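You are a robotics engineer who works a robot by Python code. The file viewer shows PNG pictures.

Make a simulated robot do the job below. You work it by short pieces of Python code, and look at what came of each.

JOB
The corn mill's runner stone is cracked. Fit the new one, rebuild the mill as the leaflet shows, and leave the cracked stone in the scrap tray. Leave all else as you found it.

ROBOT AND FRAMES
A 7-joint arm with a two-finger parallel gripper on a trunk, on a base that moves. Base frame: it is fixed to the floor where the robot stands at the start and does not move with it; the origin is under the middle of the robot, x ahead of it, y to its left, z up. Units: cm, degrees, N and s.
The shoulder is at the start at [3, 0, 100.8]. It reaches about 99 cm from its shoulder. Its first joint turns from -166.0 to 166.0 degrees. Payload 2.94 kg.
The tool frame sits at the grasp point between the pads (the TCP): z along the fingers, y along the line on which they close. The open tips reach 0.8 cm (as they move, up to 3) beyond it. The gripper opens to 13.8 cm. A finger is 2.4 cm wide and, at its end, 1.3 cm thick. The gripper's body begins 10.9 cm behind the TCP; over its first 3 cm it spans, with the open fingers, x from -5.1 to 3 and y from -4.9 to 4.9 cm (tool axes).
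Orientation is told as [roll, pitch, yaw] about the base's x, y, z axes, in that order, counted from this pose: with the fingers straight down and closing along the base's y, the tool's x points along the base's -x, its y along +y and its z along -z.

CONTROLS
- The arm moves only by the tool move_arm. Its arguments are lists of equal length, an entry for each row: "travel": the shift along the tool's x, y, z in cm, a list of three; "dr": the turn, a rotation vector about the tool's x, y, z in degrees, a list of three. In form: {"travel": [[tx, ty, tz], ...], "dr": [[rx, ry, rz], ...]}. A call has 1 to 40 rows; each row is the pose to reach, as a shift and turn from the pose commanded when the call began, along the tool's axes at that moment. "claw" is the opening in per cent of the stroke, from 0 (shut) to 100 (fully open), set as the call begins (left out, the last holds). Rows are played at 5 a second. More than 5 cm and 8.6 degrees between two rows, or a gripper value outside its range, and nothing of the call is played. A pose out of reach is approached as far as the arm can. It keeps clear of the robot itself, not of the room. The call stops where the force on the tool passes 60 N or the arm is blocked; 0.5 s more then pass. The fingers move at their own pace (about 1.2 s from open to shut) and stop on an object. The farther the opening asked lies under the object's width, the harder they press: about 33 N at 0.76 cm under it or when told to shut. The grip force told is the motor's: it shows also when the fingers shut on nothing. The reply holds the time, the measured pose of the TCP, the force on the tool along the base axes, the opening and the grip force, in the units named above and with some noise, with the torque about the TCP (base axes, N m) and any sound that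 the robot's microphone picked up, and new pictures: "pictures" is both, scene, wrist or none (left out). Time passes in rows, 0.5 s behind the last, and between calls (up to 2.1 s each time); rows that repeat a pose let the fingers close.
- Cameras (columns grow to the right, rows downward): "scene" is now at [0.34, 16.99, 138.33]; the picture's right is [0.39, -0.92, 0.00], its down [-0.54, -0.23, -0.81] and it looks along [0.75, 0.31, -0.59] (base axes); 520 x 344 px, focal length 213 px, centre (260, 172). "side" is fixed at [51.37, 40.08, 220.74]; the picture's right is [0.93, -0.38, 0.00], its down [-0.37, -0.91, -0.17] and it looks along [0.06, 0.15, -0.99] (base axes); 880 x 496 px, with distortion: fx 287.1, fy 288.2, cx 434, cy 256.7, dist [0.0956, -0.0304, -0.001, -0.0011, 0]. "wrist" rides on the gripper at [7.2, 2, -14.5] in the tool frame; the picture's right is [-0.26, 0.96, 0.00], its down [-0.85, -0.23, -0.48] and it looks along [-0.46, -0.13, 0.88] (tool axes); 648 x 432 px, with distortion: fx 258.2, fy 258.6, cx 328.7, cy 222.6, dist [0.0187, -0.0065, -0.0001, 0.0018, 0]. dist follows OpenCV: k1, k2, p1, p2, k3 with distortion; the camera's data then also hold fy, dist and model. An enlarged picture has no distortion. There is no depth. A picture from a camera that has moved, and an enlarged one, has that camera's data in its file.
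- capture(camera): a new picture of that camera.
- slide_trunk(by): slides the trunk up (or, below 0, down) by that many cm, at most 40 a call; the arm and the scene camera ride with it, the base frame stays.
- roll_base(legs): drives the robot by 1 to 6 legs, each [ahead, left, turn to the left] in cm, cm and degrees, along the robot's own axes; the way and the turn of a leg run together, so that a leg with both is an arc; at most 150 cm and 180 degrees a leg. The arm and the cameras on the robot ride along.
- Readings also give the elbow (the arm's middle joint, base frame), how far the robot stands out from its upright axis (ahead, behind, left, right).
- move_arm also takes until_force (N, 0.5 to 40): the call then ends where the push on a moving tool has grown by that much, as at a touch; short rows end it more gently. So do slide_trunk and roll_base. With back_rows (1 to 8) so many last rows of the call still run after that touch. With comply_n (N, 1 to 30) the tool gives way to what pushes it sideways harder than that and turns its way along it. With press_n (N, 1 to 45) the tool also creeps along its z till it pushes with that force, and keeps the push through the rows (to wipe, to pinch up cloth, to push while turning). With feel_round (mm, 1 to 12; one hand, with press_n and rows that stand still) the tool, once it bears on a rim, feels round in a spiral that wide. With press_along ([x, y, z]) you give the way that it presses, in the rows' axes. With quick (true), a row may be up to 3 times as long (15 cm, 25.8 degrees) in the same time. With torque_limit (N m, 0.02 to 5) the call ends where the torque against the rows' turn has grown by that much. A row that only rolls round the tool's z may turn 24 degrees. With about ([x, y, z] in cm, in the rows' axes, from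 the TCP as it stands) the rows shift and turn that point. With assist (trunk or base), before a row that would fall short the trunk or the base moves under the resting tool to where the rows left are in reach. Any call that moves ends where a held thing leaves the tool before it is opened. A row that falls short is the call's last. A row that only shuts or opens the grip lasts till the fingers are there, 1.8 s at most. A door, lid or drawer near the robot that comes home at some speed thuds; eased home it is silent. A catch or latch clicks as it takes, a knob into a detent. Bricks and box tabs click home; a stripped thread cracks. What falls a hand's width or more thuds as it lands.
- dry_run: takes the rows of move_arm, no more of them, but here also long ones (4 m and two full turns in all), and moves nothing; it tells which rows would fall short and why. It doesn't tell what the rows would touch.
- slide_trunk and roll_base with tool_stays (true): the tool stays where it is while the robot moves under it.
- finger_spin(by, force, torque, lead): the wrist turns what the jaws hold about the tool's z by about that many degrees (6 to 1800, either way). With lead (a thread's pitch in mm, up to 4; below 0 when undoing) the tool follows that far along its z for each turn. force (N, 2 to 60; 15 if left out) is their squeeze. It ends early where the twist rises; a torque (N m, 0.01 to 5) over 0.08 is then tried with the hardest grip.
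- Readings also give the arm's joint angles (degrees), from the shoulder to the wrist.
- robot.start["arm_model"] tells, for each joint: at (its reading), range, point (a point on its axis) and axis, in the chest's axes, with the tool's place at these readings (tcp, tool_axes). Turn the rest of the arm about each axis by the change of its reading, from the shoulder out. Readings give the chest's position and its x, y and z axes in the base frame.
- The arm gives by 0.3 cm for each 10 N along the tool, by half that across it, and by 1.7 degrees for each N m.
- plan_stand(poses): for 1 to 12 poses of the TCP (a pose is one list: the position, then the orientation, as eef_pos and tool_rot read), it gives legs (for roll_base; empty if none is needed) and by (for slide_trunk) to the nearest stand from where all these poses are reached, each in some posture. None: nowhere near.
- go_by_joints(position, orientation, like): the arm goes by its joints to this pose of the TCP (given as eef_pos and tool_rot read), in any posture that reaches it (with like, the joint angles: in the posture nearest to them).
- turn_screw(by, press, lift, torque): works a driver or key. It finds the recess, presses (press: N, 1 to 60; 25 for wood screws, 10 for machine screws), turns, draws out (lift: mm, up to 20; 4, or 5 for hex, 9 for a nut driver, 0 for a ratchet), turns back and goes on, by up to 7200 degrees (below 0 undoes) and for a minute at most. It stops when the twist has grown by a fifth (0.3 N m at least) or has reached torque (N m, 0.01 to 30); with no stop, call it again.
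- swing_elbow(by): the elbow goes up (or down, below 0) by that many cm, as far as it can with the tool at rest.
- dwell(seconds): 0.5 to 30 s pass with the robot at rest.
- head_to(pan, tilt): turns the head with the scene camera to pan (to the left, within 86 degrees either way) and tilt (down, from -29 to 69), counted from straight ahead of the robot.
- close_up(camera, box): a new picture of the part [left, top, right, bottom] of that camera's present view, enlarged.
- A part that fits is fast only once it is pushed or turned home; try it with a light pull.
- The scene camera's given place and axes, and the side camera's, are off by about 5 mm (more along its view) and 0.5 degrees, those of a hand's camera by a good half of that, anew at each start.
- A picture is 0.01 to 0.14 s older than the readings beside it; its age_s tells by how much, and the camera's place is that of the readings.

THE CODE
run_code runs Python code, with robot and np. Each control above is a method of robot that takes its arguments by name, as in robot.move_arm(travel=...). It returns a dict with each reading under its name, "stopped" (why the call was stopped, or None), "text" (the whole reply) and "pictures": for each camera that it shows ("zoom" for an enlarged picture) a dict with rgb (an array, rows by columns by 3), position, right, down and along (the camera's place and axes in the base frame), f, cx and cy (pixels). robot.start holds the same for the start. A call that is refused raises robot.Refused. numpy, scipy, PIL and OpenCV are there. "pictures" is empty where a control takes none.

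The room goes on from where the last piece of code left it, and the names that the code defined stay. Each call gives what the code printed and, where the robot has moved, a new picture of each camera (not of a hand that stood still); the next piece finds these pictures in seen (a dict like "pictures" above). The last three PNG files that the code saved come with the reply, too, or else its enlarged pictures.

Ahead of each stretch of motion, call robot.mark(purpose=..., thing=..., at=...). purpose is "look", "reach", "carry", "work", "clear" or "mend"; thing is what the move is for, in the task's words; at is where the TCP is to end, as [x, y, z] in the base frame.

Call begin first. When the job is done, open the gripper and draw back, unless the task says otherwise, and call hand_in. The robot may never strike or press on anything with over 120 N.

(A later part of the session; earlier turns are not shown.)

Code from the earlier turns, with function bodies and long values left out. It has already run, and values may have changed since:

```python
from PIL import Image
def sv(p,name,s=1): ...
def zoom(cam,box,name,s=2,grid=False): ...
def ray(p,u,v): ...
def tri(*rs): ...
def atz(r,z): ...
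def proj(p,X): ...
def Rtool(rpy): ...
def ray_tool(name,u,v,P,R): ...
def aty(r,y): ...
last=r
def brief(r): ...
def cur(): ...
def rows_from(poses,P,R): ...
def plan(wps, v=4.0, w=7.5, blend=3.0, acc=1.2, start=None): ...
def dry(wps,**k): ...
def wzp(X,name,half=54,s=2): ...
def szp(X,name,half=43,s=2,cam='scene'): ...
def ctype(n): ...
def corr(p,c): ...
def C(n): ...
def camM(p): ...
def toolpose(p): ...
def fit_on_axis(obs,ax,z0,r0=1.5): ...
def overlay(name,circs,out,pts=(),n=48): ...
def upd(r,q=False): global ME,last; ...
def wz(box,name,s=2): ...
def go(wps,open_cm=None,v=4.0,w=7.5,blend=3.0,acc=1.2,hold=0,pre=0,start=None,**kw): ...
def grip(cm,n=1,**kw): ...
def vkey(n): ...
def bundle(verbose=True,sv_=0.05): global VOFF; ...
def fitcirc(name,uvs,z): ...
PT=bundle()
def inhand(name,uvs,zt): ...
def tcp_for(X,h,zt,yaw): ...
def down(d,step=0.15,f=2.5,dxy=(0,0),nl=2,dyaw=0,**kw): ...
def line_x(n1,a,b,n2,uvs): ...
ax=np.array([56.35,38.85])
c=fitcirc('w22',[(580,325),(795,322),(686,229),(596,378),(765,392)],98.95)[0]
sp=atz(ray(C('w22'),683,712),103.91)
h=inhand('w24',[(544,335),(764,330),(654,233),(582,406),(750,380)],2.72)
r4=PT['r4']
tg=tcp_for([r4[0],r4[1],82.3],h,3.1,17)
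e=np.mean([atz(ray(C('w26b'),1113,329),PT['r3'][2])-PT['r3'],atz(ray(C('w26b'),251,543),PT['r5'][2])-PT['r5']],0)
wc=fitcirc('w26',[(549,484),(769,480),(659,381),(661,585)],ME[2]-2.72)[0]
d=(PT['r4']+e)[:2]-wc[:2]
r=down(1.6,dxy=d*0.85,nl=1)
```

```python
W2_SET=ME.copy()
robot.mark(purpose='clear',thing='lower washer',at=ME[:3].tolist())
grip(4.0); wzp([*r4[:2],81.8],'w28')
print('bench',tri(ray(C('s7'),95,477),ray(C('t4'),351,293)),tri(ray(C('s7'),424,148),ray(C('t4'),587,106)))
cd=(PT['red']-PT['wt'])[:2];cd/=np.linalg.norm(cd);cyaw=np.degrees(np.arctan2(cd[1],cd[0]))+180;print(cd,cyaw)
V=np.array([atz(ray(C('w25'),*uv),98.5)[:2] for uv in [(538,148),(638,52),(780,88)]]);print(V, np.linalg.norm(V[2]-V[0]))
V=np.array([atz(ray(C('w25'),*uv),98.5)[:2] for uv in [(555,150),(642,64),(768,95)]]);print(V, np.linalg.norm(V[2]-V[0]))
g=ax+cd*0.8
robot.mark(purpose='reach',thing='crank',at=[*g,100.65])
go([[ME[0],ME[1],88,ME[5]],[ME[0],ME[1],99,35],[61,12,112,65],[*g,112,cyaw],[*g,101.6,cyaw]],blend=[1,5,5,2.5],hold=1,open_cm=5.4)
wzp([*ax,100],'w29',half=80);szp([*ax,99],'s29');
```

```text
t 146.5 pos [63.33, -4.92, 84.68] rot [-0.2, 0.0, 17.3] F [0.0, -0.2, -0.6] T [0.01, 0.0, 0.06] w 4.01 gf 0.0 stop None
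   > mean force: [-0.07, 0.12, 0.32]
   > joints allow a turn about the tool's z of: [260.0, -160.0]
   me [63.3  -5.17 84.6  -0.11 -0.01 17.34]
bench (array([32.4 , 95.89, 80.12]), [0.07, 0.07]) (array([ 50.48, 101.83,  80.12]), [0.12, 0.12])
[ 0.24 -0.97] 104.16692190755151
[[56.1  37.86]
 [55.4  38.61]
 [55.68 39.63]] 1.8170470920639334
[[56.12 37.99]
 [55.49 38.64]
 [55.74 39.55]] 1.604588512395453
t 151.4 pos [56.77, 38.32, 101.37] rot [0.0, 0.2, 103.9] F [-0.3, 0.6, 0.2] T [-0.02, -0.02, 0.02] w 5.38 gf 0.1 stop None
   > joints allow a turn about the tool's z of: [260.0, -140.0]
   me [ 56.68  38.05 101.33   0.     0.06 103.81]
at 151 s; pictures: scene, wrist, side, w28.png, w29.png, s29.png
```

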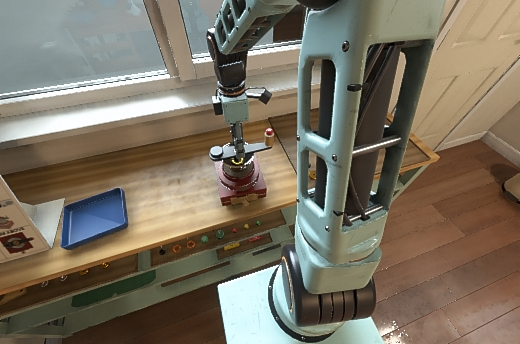

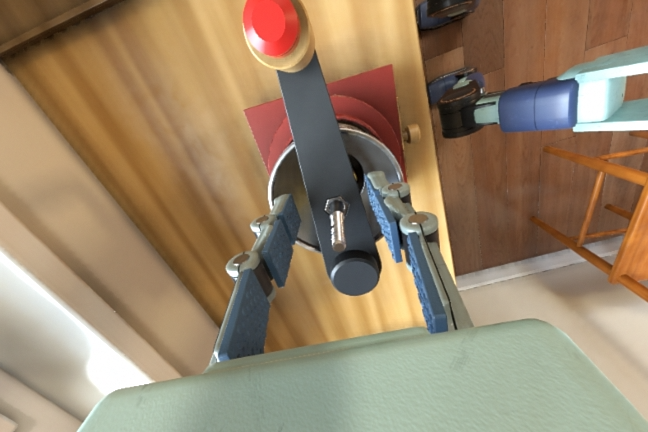

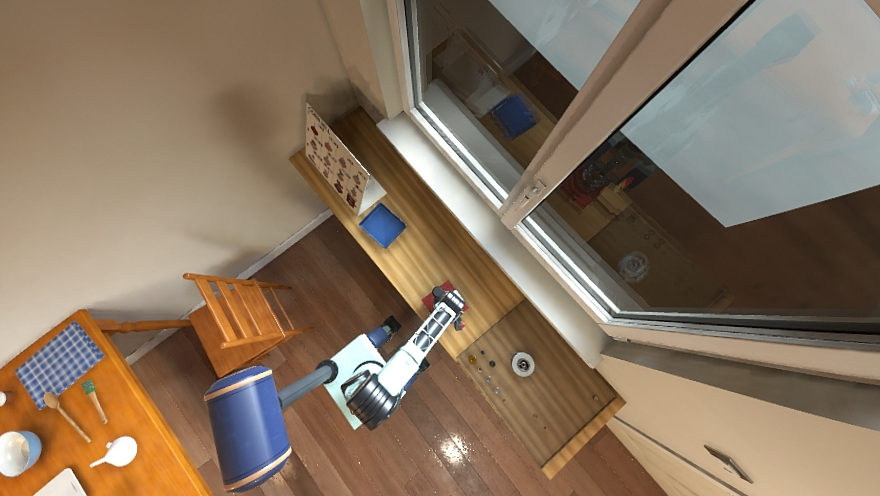

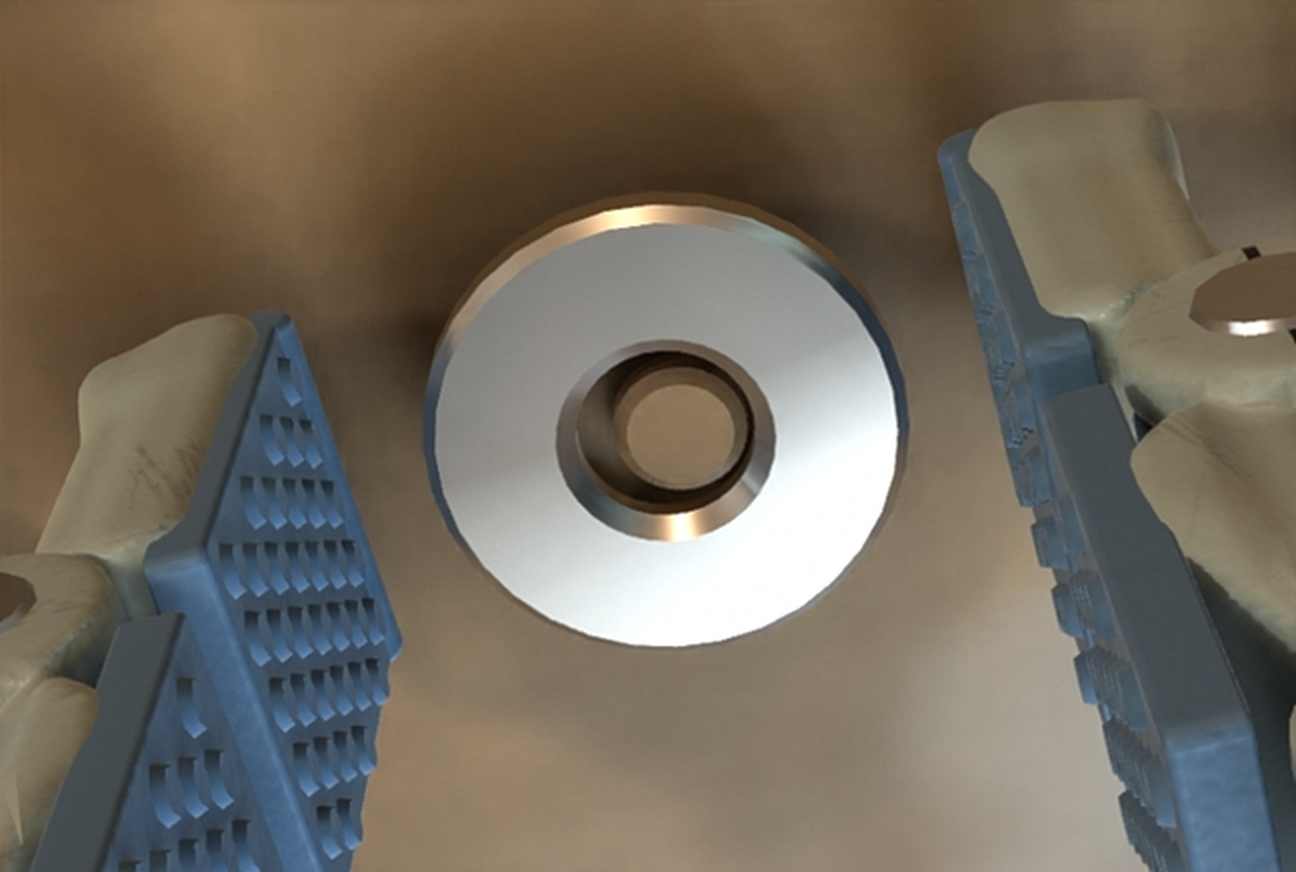

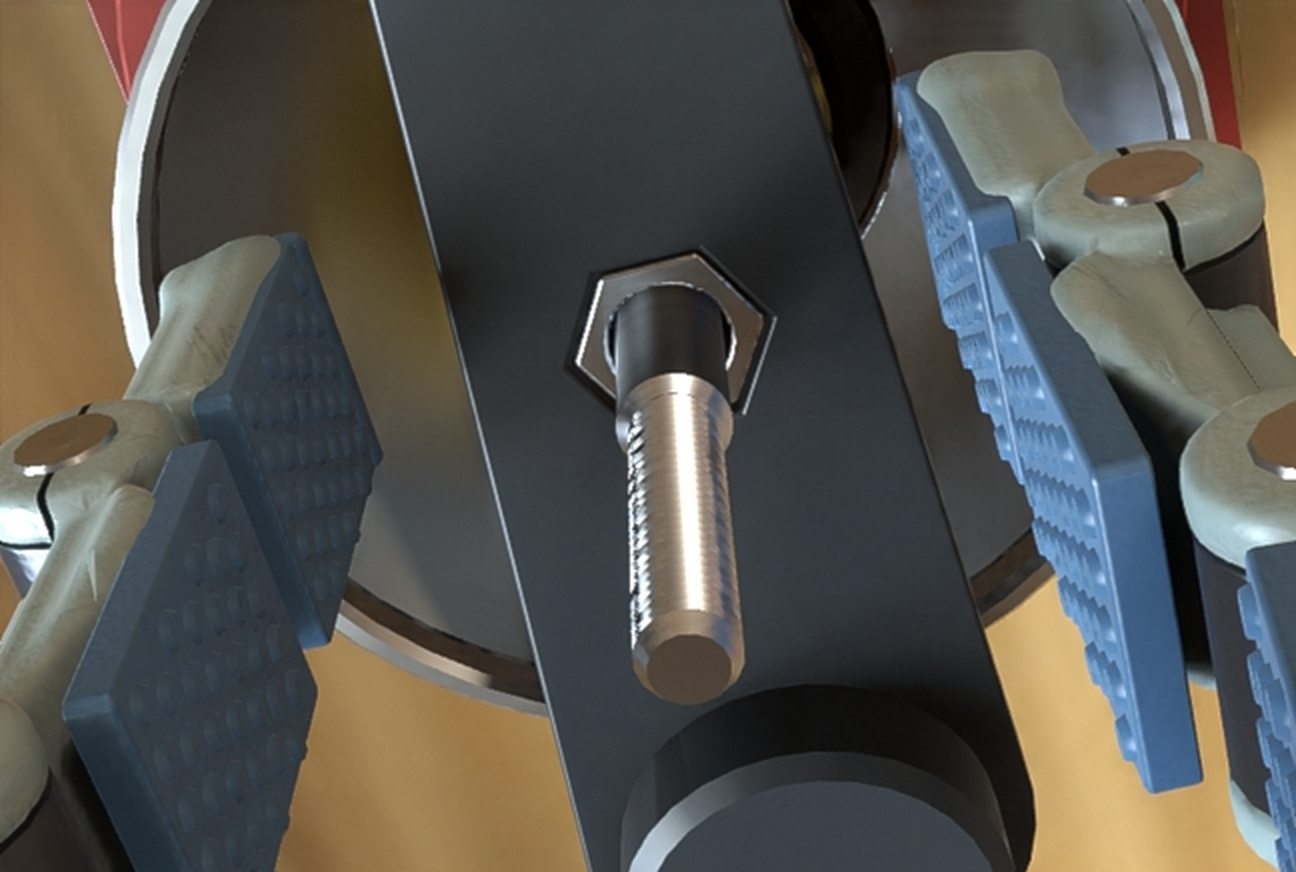

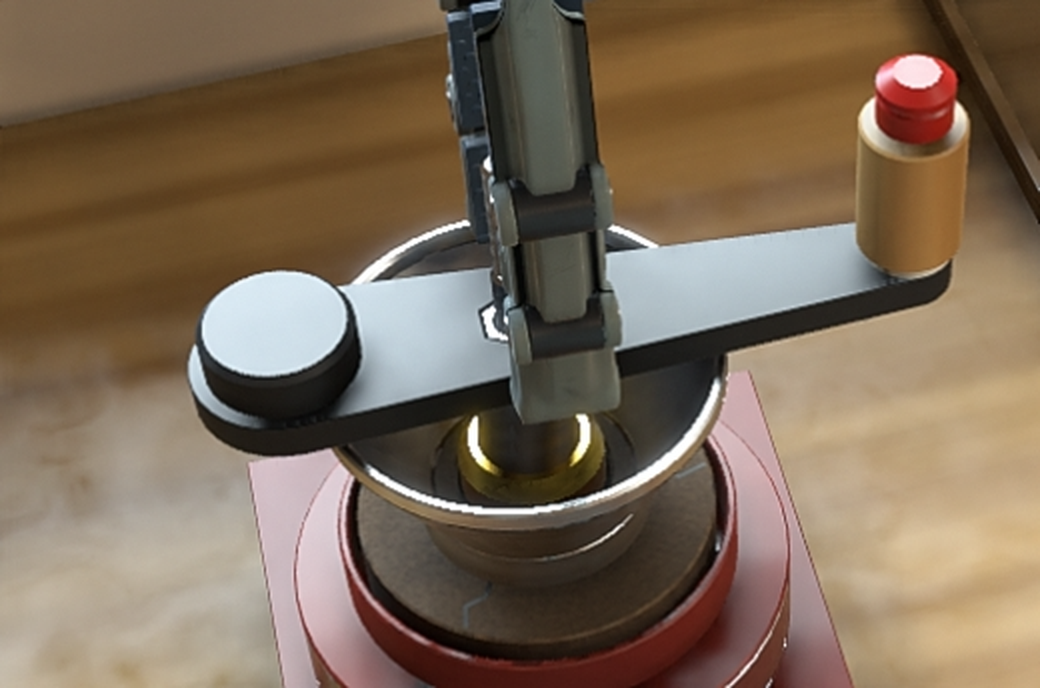

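```python
hv=[(564,368),(591,274),(698,246),(776,318),(746,413)]
c=fitcirc('w29',hv,98.5);print(c,atz(ray(C('w29'),690,669),103.91))
E=atz(ray(C('s27'),700,344),98.5)
print([ (z,proj(C('s27'),[*E[:2],z]).round(0)) for z in [97.7,97.6,97.5]])
col=np.array(Image.open('s27.png').convert('L'))[338:376,700];print(list(zip(range(338,376),col.tolist())))
g=c[0][:2]+cd*0.8
go([[*g,100.65,cyaw]],open_cm=4.8,acc=0.5)
grip(2.5,n=2); CR_GRIP=ME.copy()
wzp([*ax,100],'w30',half=80)
robot.mark(purpose='carry',thing='crank',at=[53.4,62.5,83.2])
go([[*ME[:2],ME[2]+2.2,*ME[3:]]],acc=0.3,hold=2,until_force=20)
wzp([*ax,102],'w31',half=80);szp([*ax,99],'s31');
```

```text
(array([56.3 , 38.73,  1.01]), 0.003) [ 56.3   38.68 103.91]
[(97.7, array([701., 365.])), (97.6, array([701., 368.])), (97.5, array([701., 371.]))]
[(338, 31), (339, 31), (340, 32), (341, 32), (342, 33), (343, 33), (344, 33), (345, 32), (346, 31), (347, 31), (348, 32), (349, 32), (350, 31), (351, 30), (352, 30), (353, 30), (354, 31), (355, 31), (356, 32), (357, 32), (358, 33), (359, 31), (360, 28), (361, 26), (362, 26), (363, 26), (364, 28), (365, 28), (366, 29), (367, 30), (368, 31), (369, 31), (370, 30), (371, 30), (372, 31), (373, 31), (374, 31), (375, 31)]
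t 152.3 pos [56.48, 38.0, 100.82] rot [0.1, 0.0, 104.3] F [-0.2, -0.1, -0.3] T [0.0, 0.01, -0.01] w 4.78 gf 0.0 stop None
   > joints allow a turn about the tool's z of: [310.0, -140.0]
   me [ 56.37  38.06 100.76  -0.02   0.07 104.33]
t 153.7 pos [56.5, 38.01, 100.82] rot [0.1, 0.0, 104.3] F [0.1, -0.5, -0.3] T [0.02, 0.0, 0.03] w 3.98 gf 33.0 stop None
   > mean force: [0.11, -0.08, 0.11]
   > joints allow a turn about the tool's z of: [310.0, -140.0]
   me [ 56.39  38.07 100.77  -0.02   0.06 104.32]
t 155.5 pos [56.36, 38.12, 103.09] rot [0.1, 0.0, 104.3] F [-1.1, -0.2, -3.1] T [0.0, 0.0, 0.03] w 3.98 gf 32.7 stop None
   > mean force: [0.24, 0.38, -2.98]
   > joints allow a turn about the tool's z of: [260.0, -100.0]
   me [ 56.39  38.1  103.01   0.03   0.11 104.28]
at 156 s; pictures: scene, wrist, side, w30.png, w31.png, s31.png
```

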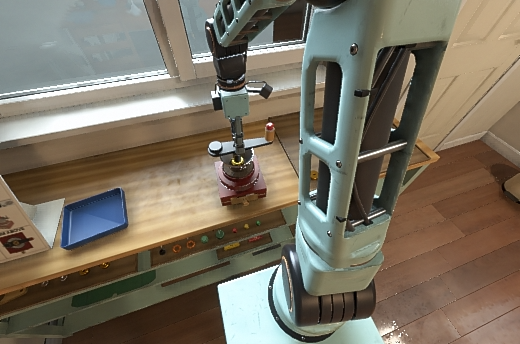

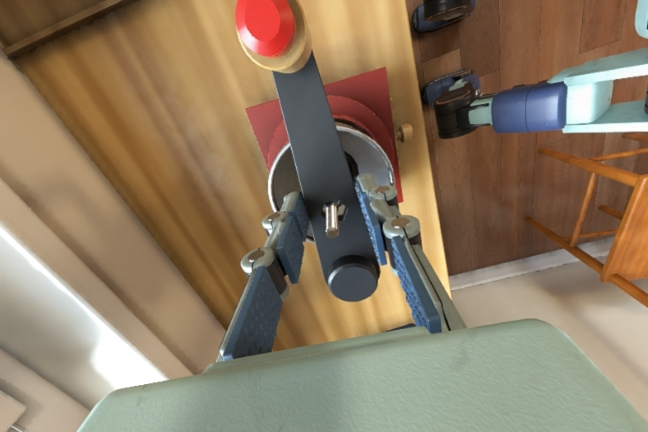

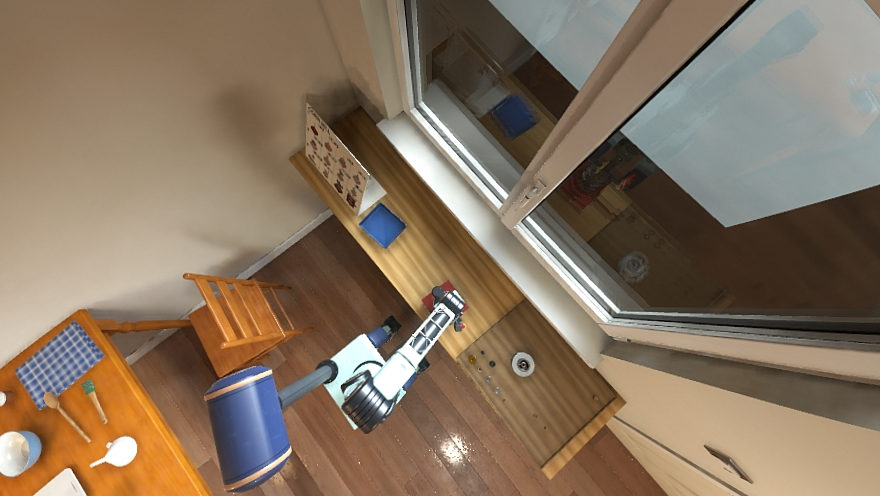

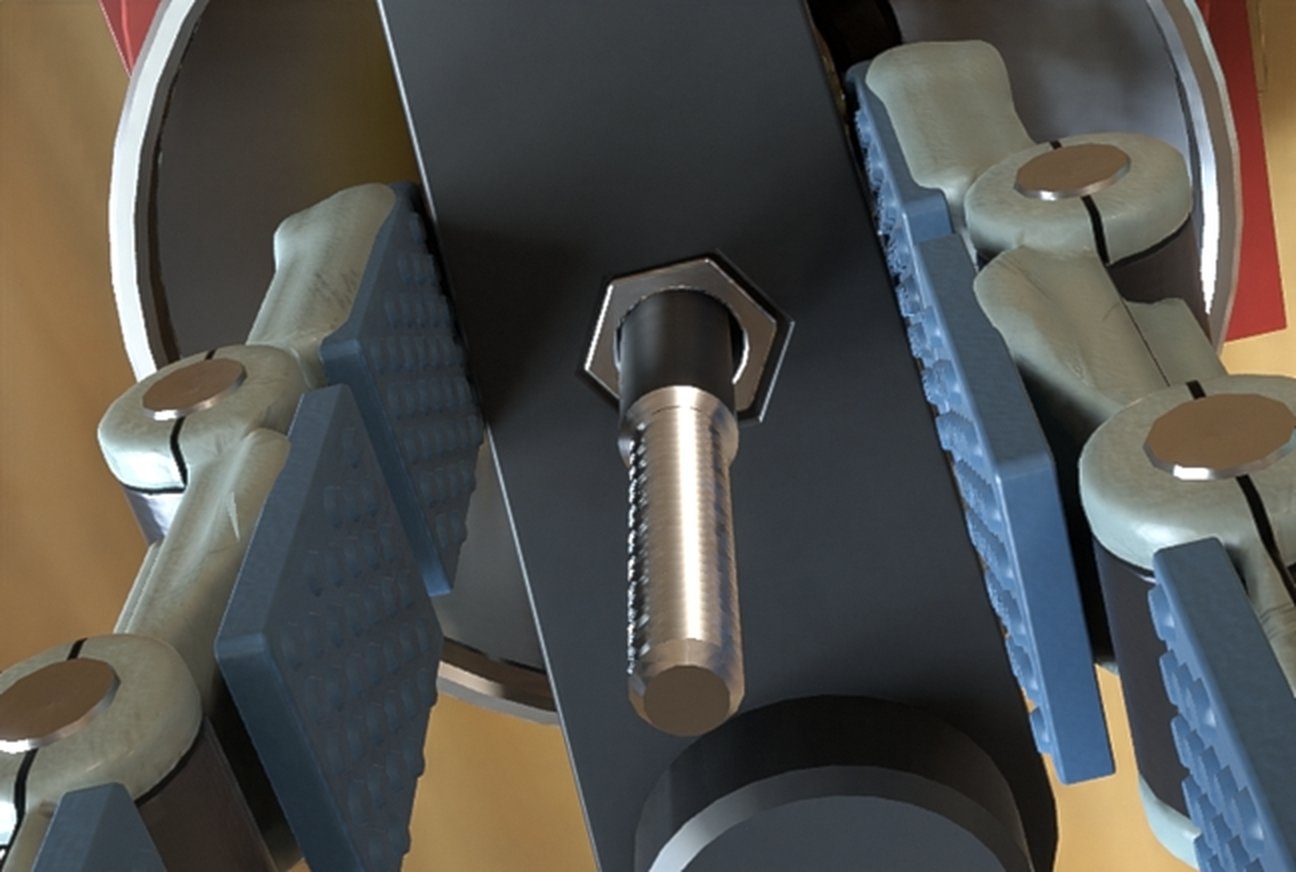

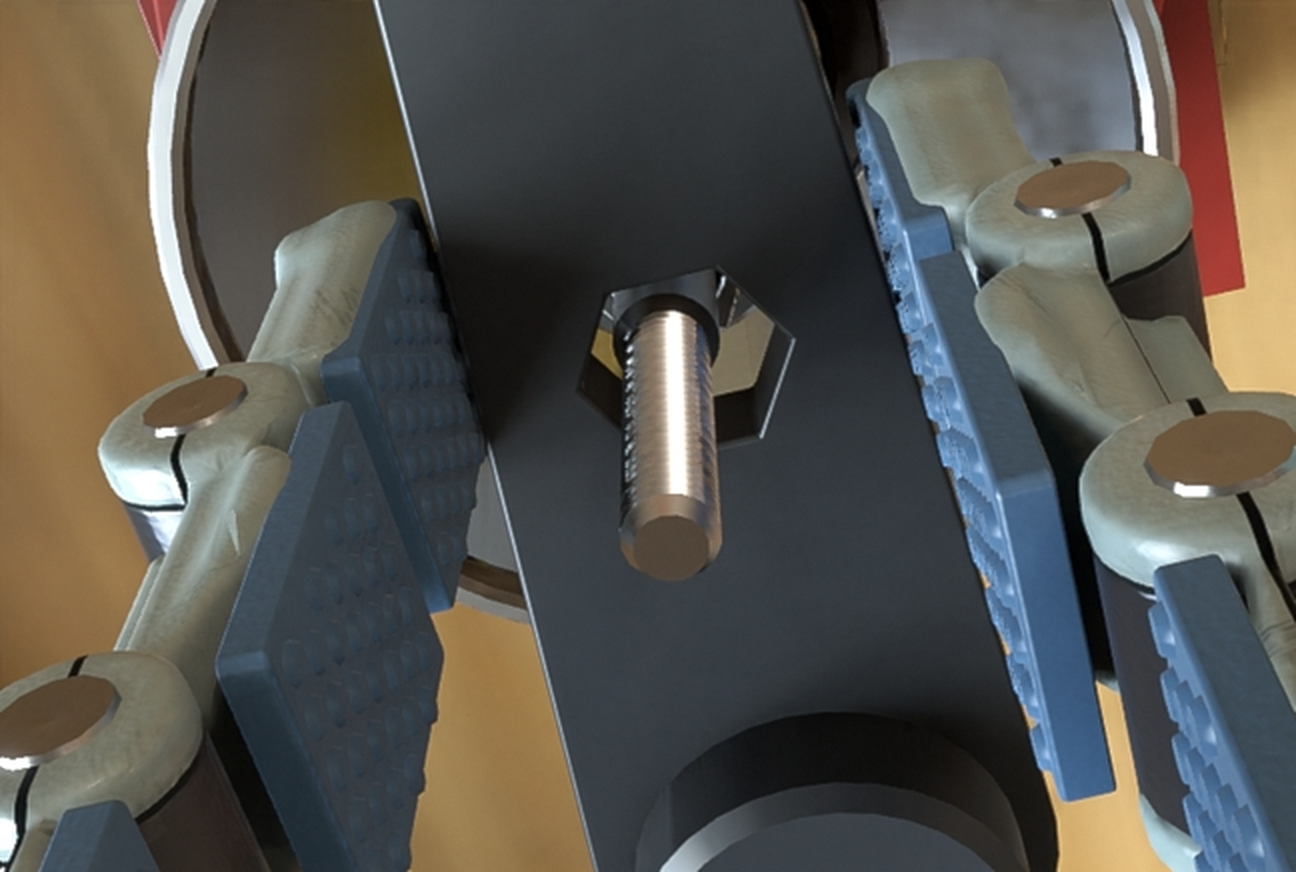

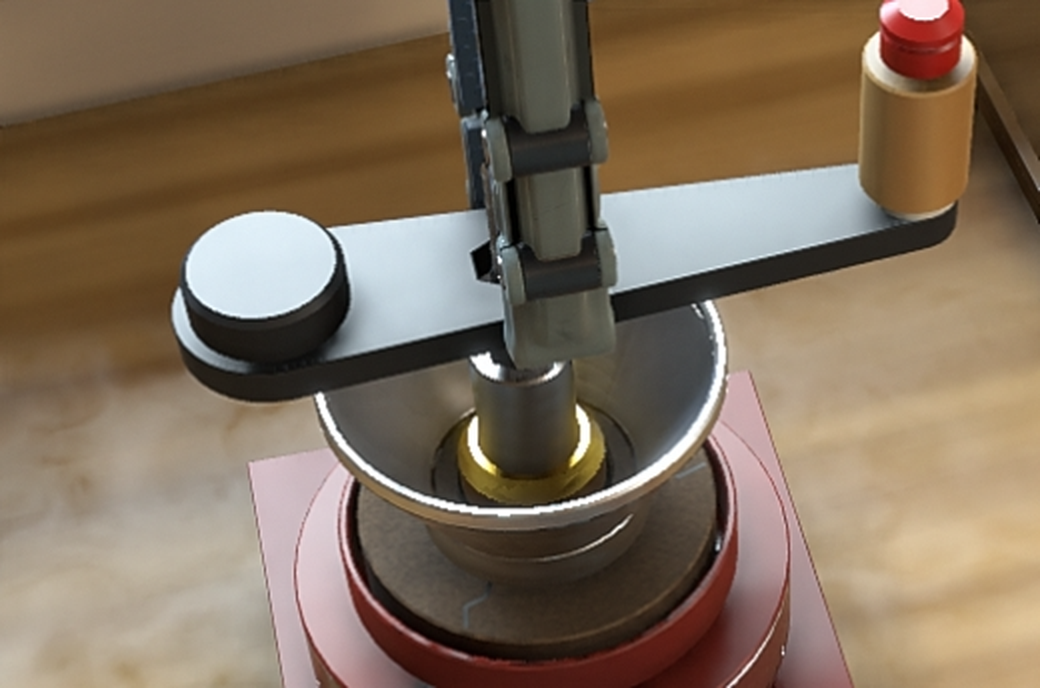

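```python
crxy=[53.4,62.5]
go([[*ME[:2],107.6,*ME[3:]],[*ME[:2],110,cyaw],[*crxy,109,cyaw],[*crxy,84.4,cyaw]],blend=[0.2,1.2,6],acc=0.6,v=3.5)
r=down(2.0)
if r['stopped']:
    CR_SET=ME.copy()
wzp([*ME[:2],81],'w32',half=80);szp([*ME[:2],82],'s32');szp([*ax,97],'s32m');
```

```text
t 160.2 pos [53.59, 62.68, 84.69] rot [0.1, -0.1, 104.3] F [-1.0, 0.1, -2.9] T [0.02, -0.03, 0.0] w 3.98 gf 32.6 stop None
   > joints allow a turn about the tool's z of: [270.0, -160.0]
   me [ 53.58  62.56  84.51   0.03  -0.13 104.33]
t 162.8 pos [53.53, 62.63, 83.21] rot [0.1, 0.0, 104.3] F [0.1, 0.1, -2.2] T [-0.04, -0.06, 0.0] w 3.98 gf 32.7 stop stopped in row 10: the force on the tool changed by as much as was asked; the commanded pose now lies on the row's line, as far along as the tool got
   > joints allow a turn about the tool's z of: [270.0, -160.0]
   > stopped in row 10: the force on the tool changed by as much as was asked; the commanded pose now lies on the row's line, as far along as the tool got
   me [ 53.56  62.49  83.08   0.1   -0.07 104.35]
at 163 s; pictures: scene, wrist, side, w32.png, s32.png, s32m.png
```

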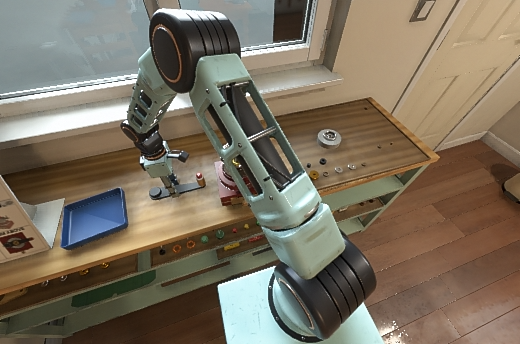

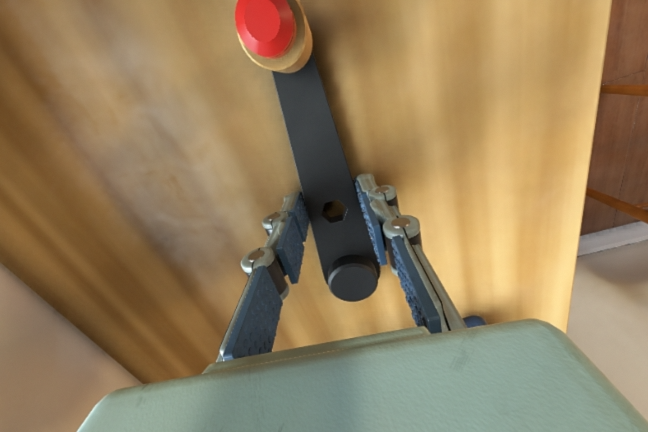

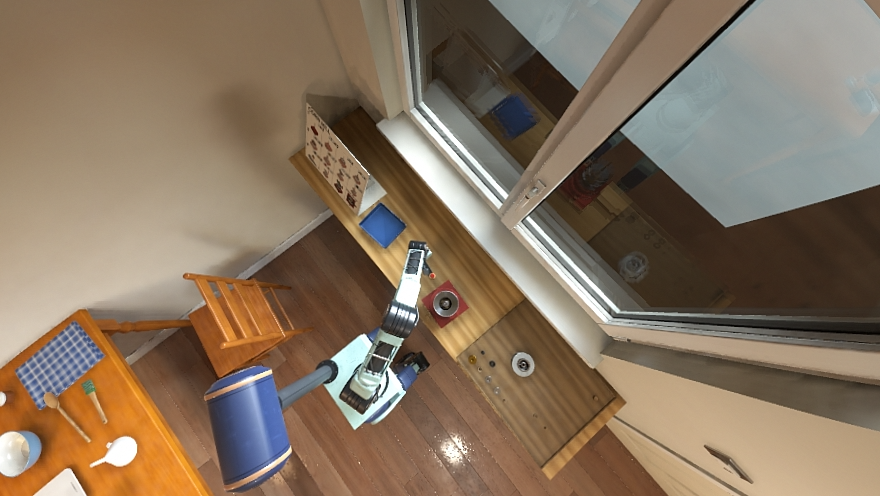

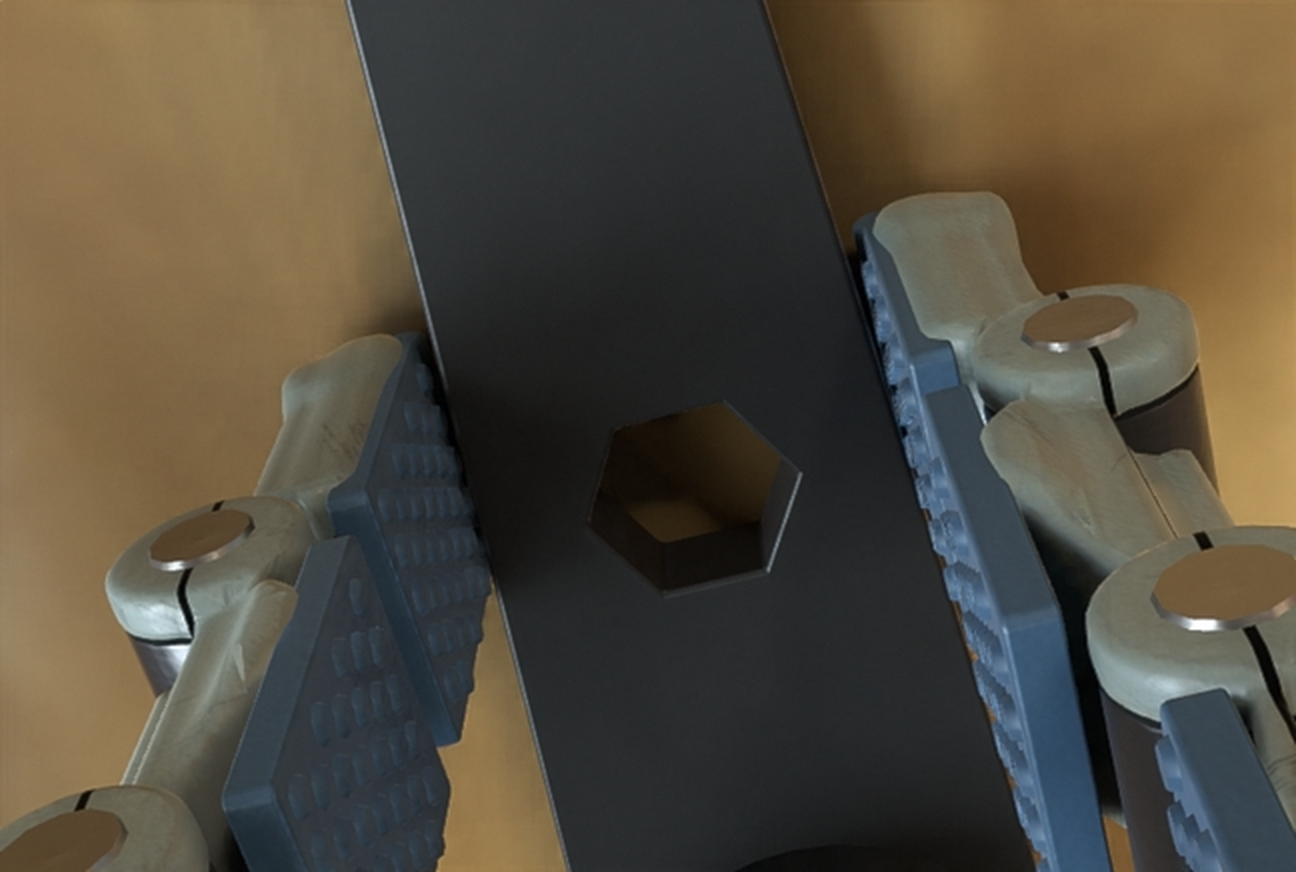

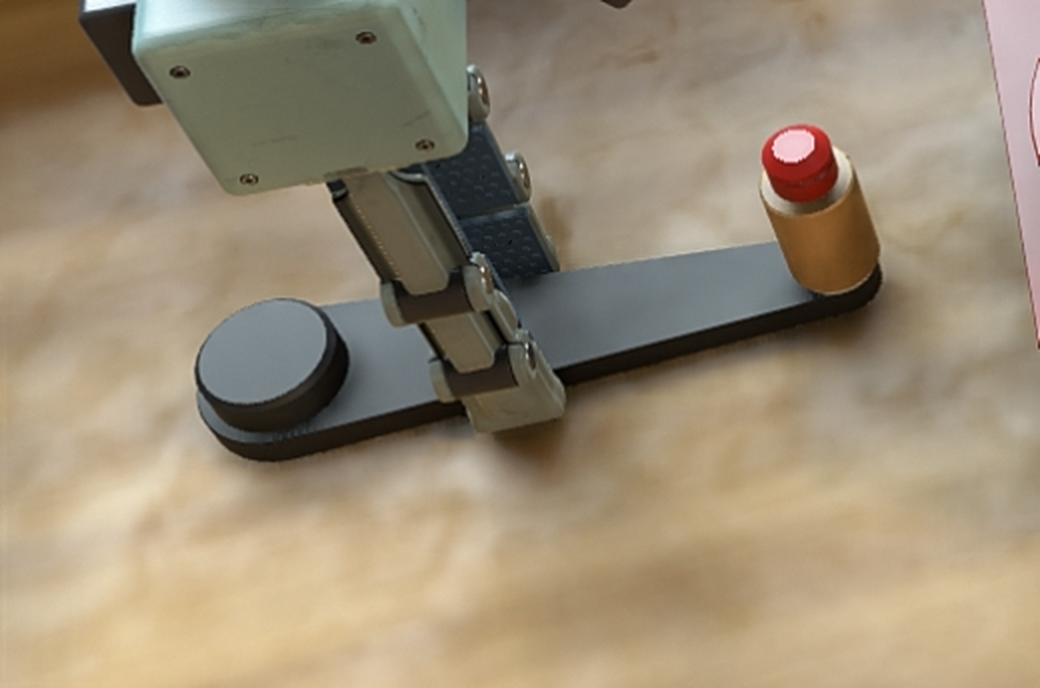

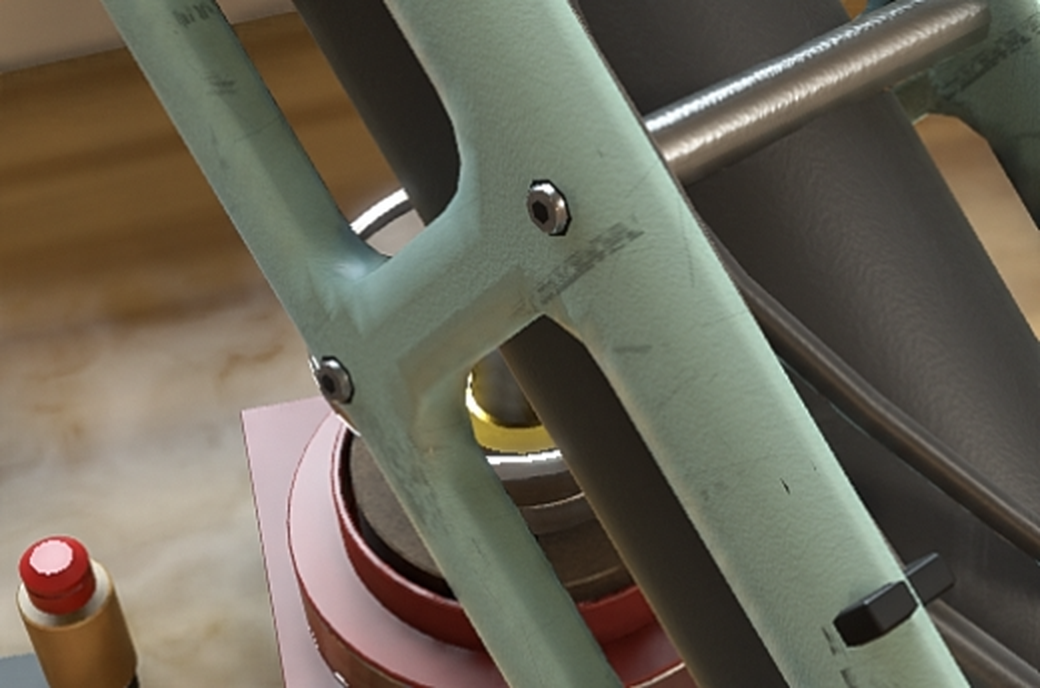

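```python
robot.mark(purpose='clear',thing='crank',at=ME[:3].tolist())
grip(5.6); wzp([*ME[:2],81],'w33',half=80)
ax=np.array([56.35,38.82])
robot.mark(purpose='reach',thing='hopper',at=[*ax,97.5])
go([[*ME[:2],99,cyaw],[54.5,54,109.5,cyaw],[*ax,109.5,cyaw],[*ax,98.6,cyaw]],blend=[5,4,3],hold=1,open_cm=12.8)
wzp([*ax,97],'w34',half=125);wzp([*ax,100],'w34z',half=70);szp([*ax,97],'s34');
```

```text
t 163.3 pos [53.55, 62.64, 83.22] rot [0.1, 0.0, 104.3] F [-0.1, -0.3, 0.6] T [0.02, 0.01, 0.01] w 5.58 gf 0.0 stop None
   > mean force: [-0.11, 0.1, -0.43]
   > joints allow a turn about the tool's z of: [270.0, -160.0]
   me [ 53.57  62.51  83.1    0.08  -0.07 104.35]
t 167.0 pos [56.36, 38.93, 98.66] rot [0.0, 0.1, 103.8] F [0.3, -0.4, -0.9] T [0.0, 0.0, 0.03] w 12.86 gf 0.1 stop None
   > joints allow a turn about the tool's z of: [310.0, -140.0]
   me [ 56.25  38.85  98.57   0.09   0.18 103.89]
at 167 s; pictures: scene, wrist, side, w34.png, w34z.png, s34.png
```

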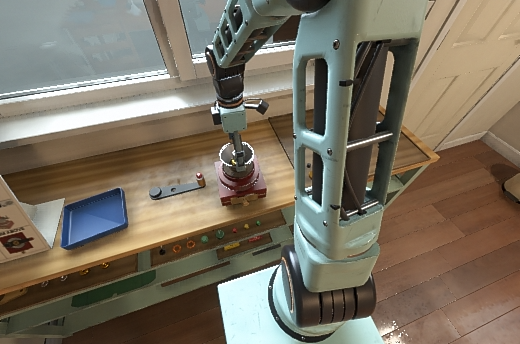

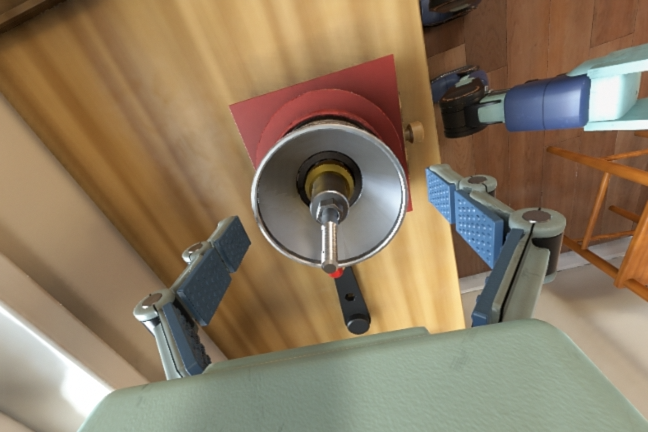

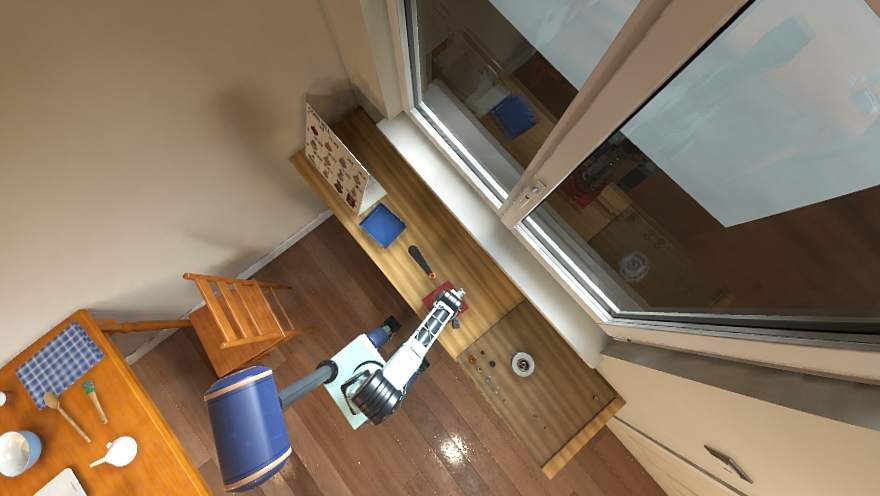

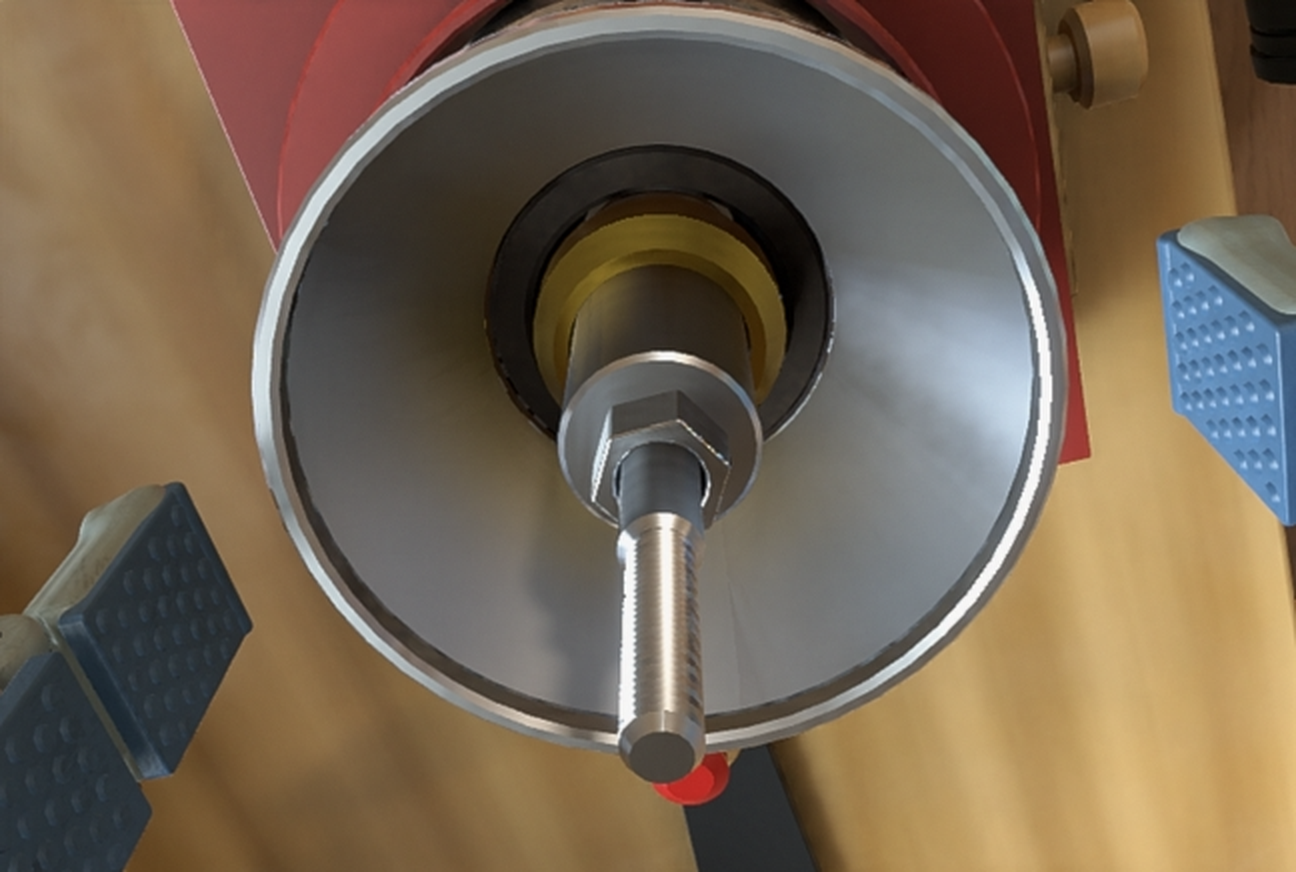

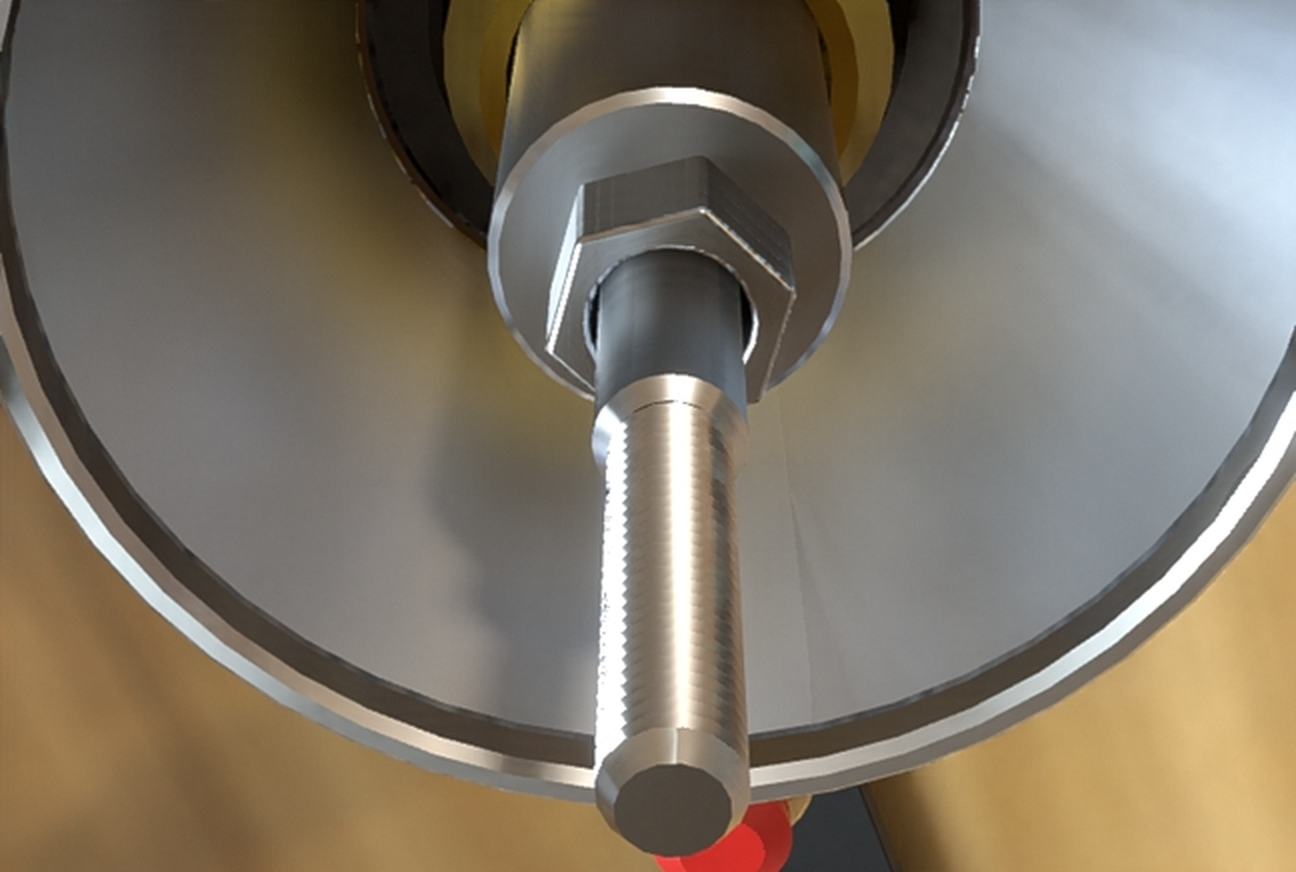

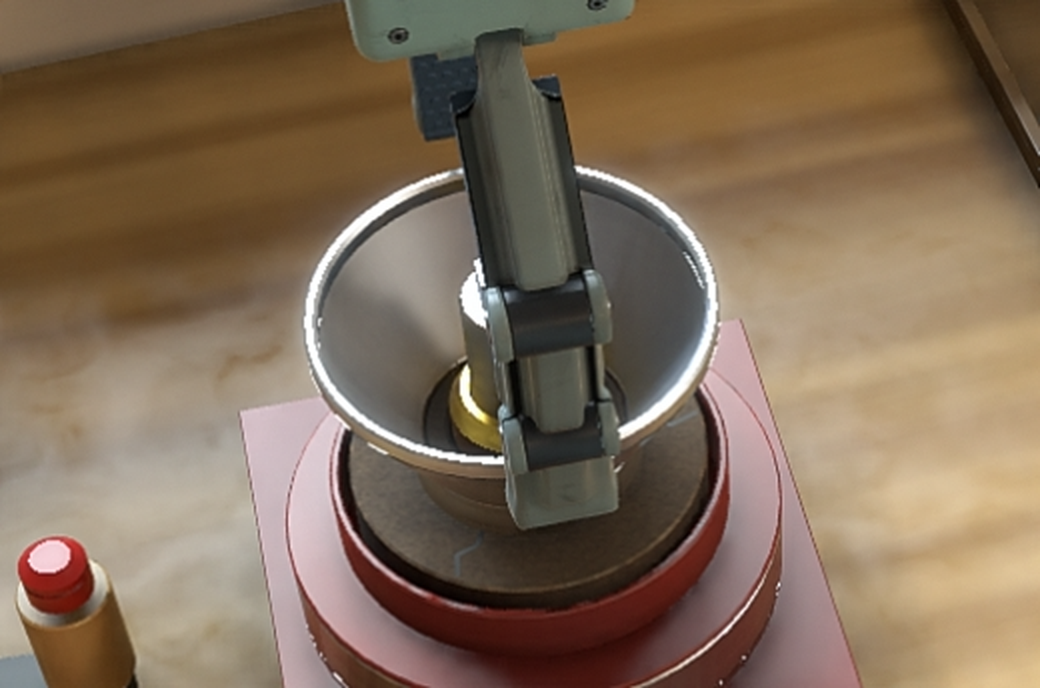

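```python
rim=[(251,400),(1069,380),(600,751),(800,735),(400,660),(960,622),(310,190),(1000,165)]
for z in [96.8,97.0]: print(fitcirc('w34',rim,z))
sp=atz(ray(C('w34z'),673,809),103.91);print(sp)
print('hex',fitcirc('w34z',[(544,349),(578,238),(705,205),(798,292),(762,400)],98.45))
print('shoulder',fitcirc('w34z',[(486,255),(854,245),(672,86),(590,398),(770,392),(540,138),(800,133)],97.5))
cs=fitcirc('w34z',[(544,349),(578,238),(705,205),(798,292),(762,400)],98.45)[0][:2]
for nm,z0,r0,obs in [('collar top',94,1.6,[('w34',[(660,249),(555,345),(766,340)])]),('collar sh',93.5,1.9,[('w34',[(660,214),(533,330),(787,325),(558,408),(760,403)])]),('throat',92.4,2.6,[('w34',[(660,144),(490,310),(833,305),(555,440),(767,440)])])]: print(nm,fit_on_axis(obs,cs,z0,r0))
c=fitcirc('w34',rim,96.9)[0]
go([[*c[:2],97.5,cyaw]],open_cm=12.0,acc=0.5)
grip(10.1,n=2); HP_GRIP=ME.copy()
wzp([*ax,97],'w35',half=125)
robot.mark(purpose='carry',thing='hopper',at=[66,24.8,86.5])
go([[*ME[:2],ME[2]+2.5,*ME[3:]]],acc=0.3,hold=2,until_force=12)
wzp([*ax,99],'w36',half=125);szp([*ax,97],'s36');
```

```text
(array([56.38, 38.88,  5.46]), 0.114)
(array([56.38, 38.78,  5.39]), 0.113)
[ 56.39  38.76 103.91]
hex (array([56.38, 38.82,  0.91]), 0.009)
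shoulder (array([56.37, 38.79,  1.34]), 0.017)
collar top (array([94.01,  1.62]), 0.01)
collar sh (array([93.45,  1.99]), 0.04)
throat (array([92.58,  2.81]), 0.04)
t 167.9 pos [56.45, 38.84, 97.65] rot [-0.1, -0.3, 104.3] F [-0.1, 0.1, -0.3] T [-0.02, 0.0, 0.03] w 12.03 gf 0.0 stop None
   > joints allow a turn about the tool's z of: [310.0, -140.0]
   me [ 56.35  38.81  97.64  -0.04  -0.38 104.41]
t 169.1 pos [56.47, 38.84, 97.69] rot [-0.2, -0.3, 104.3] F [0.2, 0.1, 0.1] T [0.0, 0.01, -0.03] w 10.89 gf 31.8 stop None
   > mean force: [0.43, 0.03, 0.23]
   > joints allow a turn about the tool's z of: [310.0, -140.0]
   me [ 56.36  38.8   97.67  -0.1   -0.39 104.41]
t 171.0 pos [56.46, 38.84, 100.07] rot [-0.2, -0.3, 104.3] F [0.9, -0.7, -1.5] T [0.01, 0.01, 0.03] w 10.89 gf 32.5 stop None
   > mean force: [-0.19, 0.02, -1.12]
   > joints allow a turn about the tool's z of: [310.0, -140.0]
   me [ 56.43  38.73 100.15  -0.18  -0.32 104.42]
at 171 s; pictures: scene, wrist, side, w35.png, w36.png, s36.png
```

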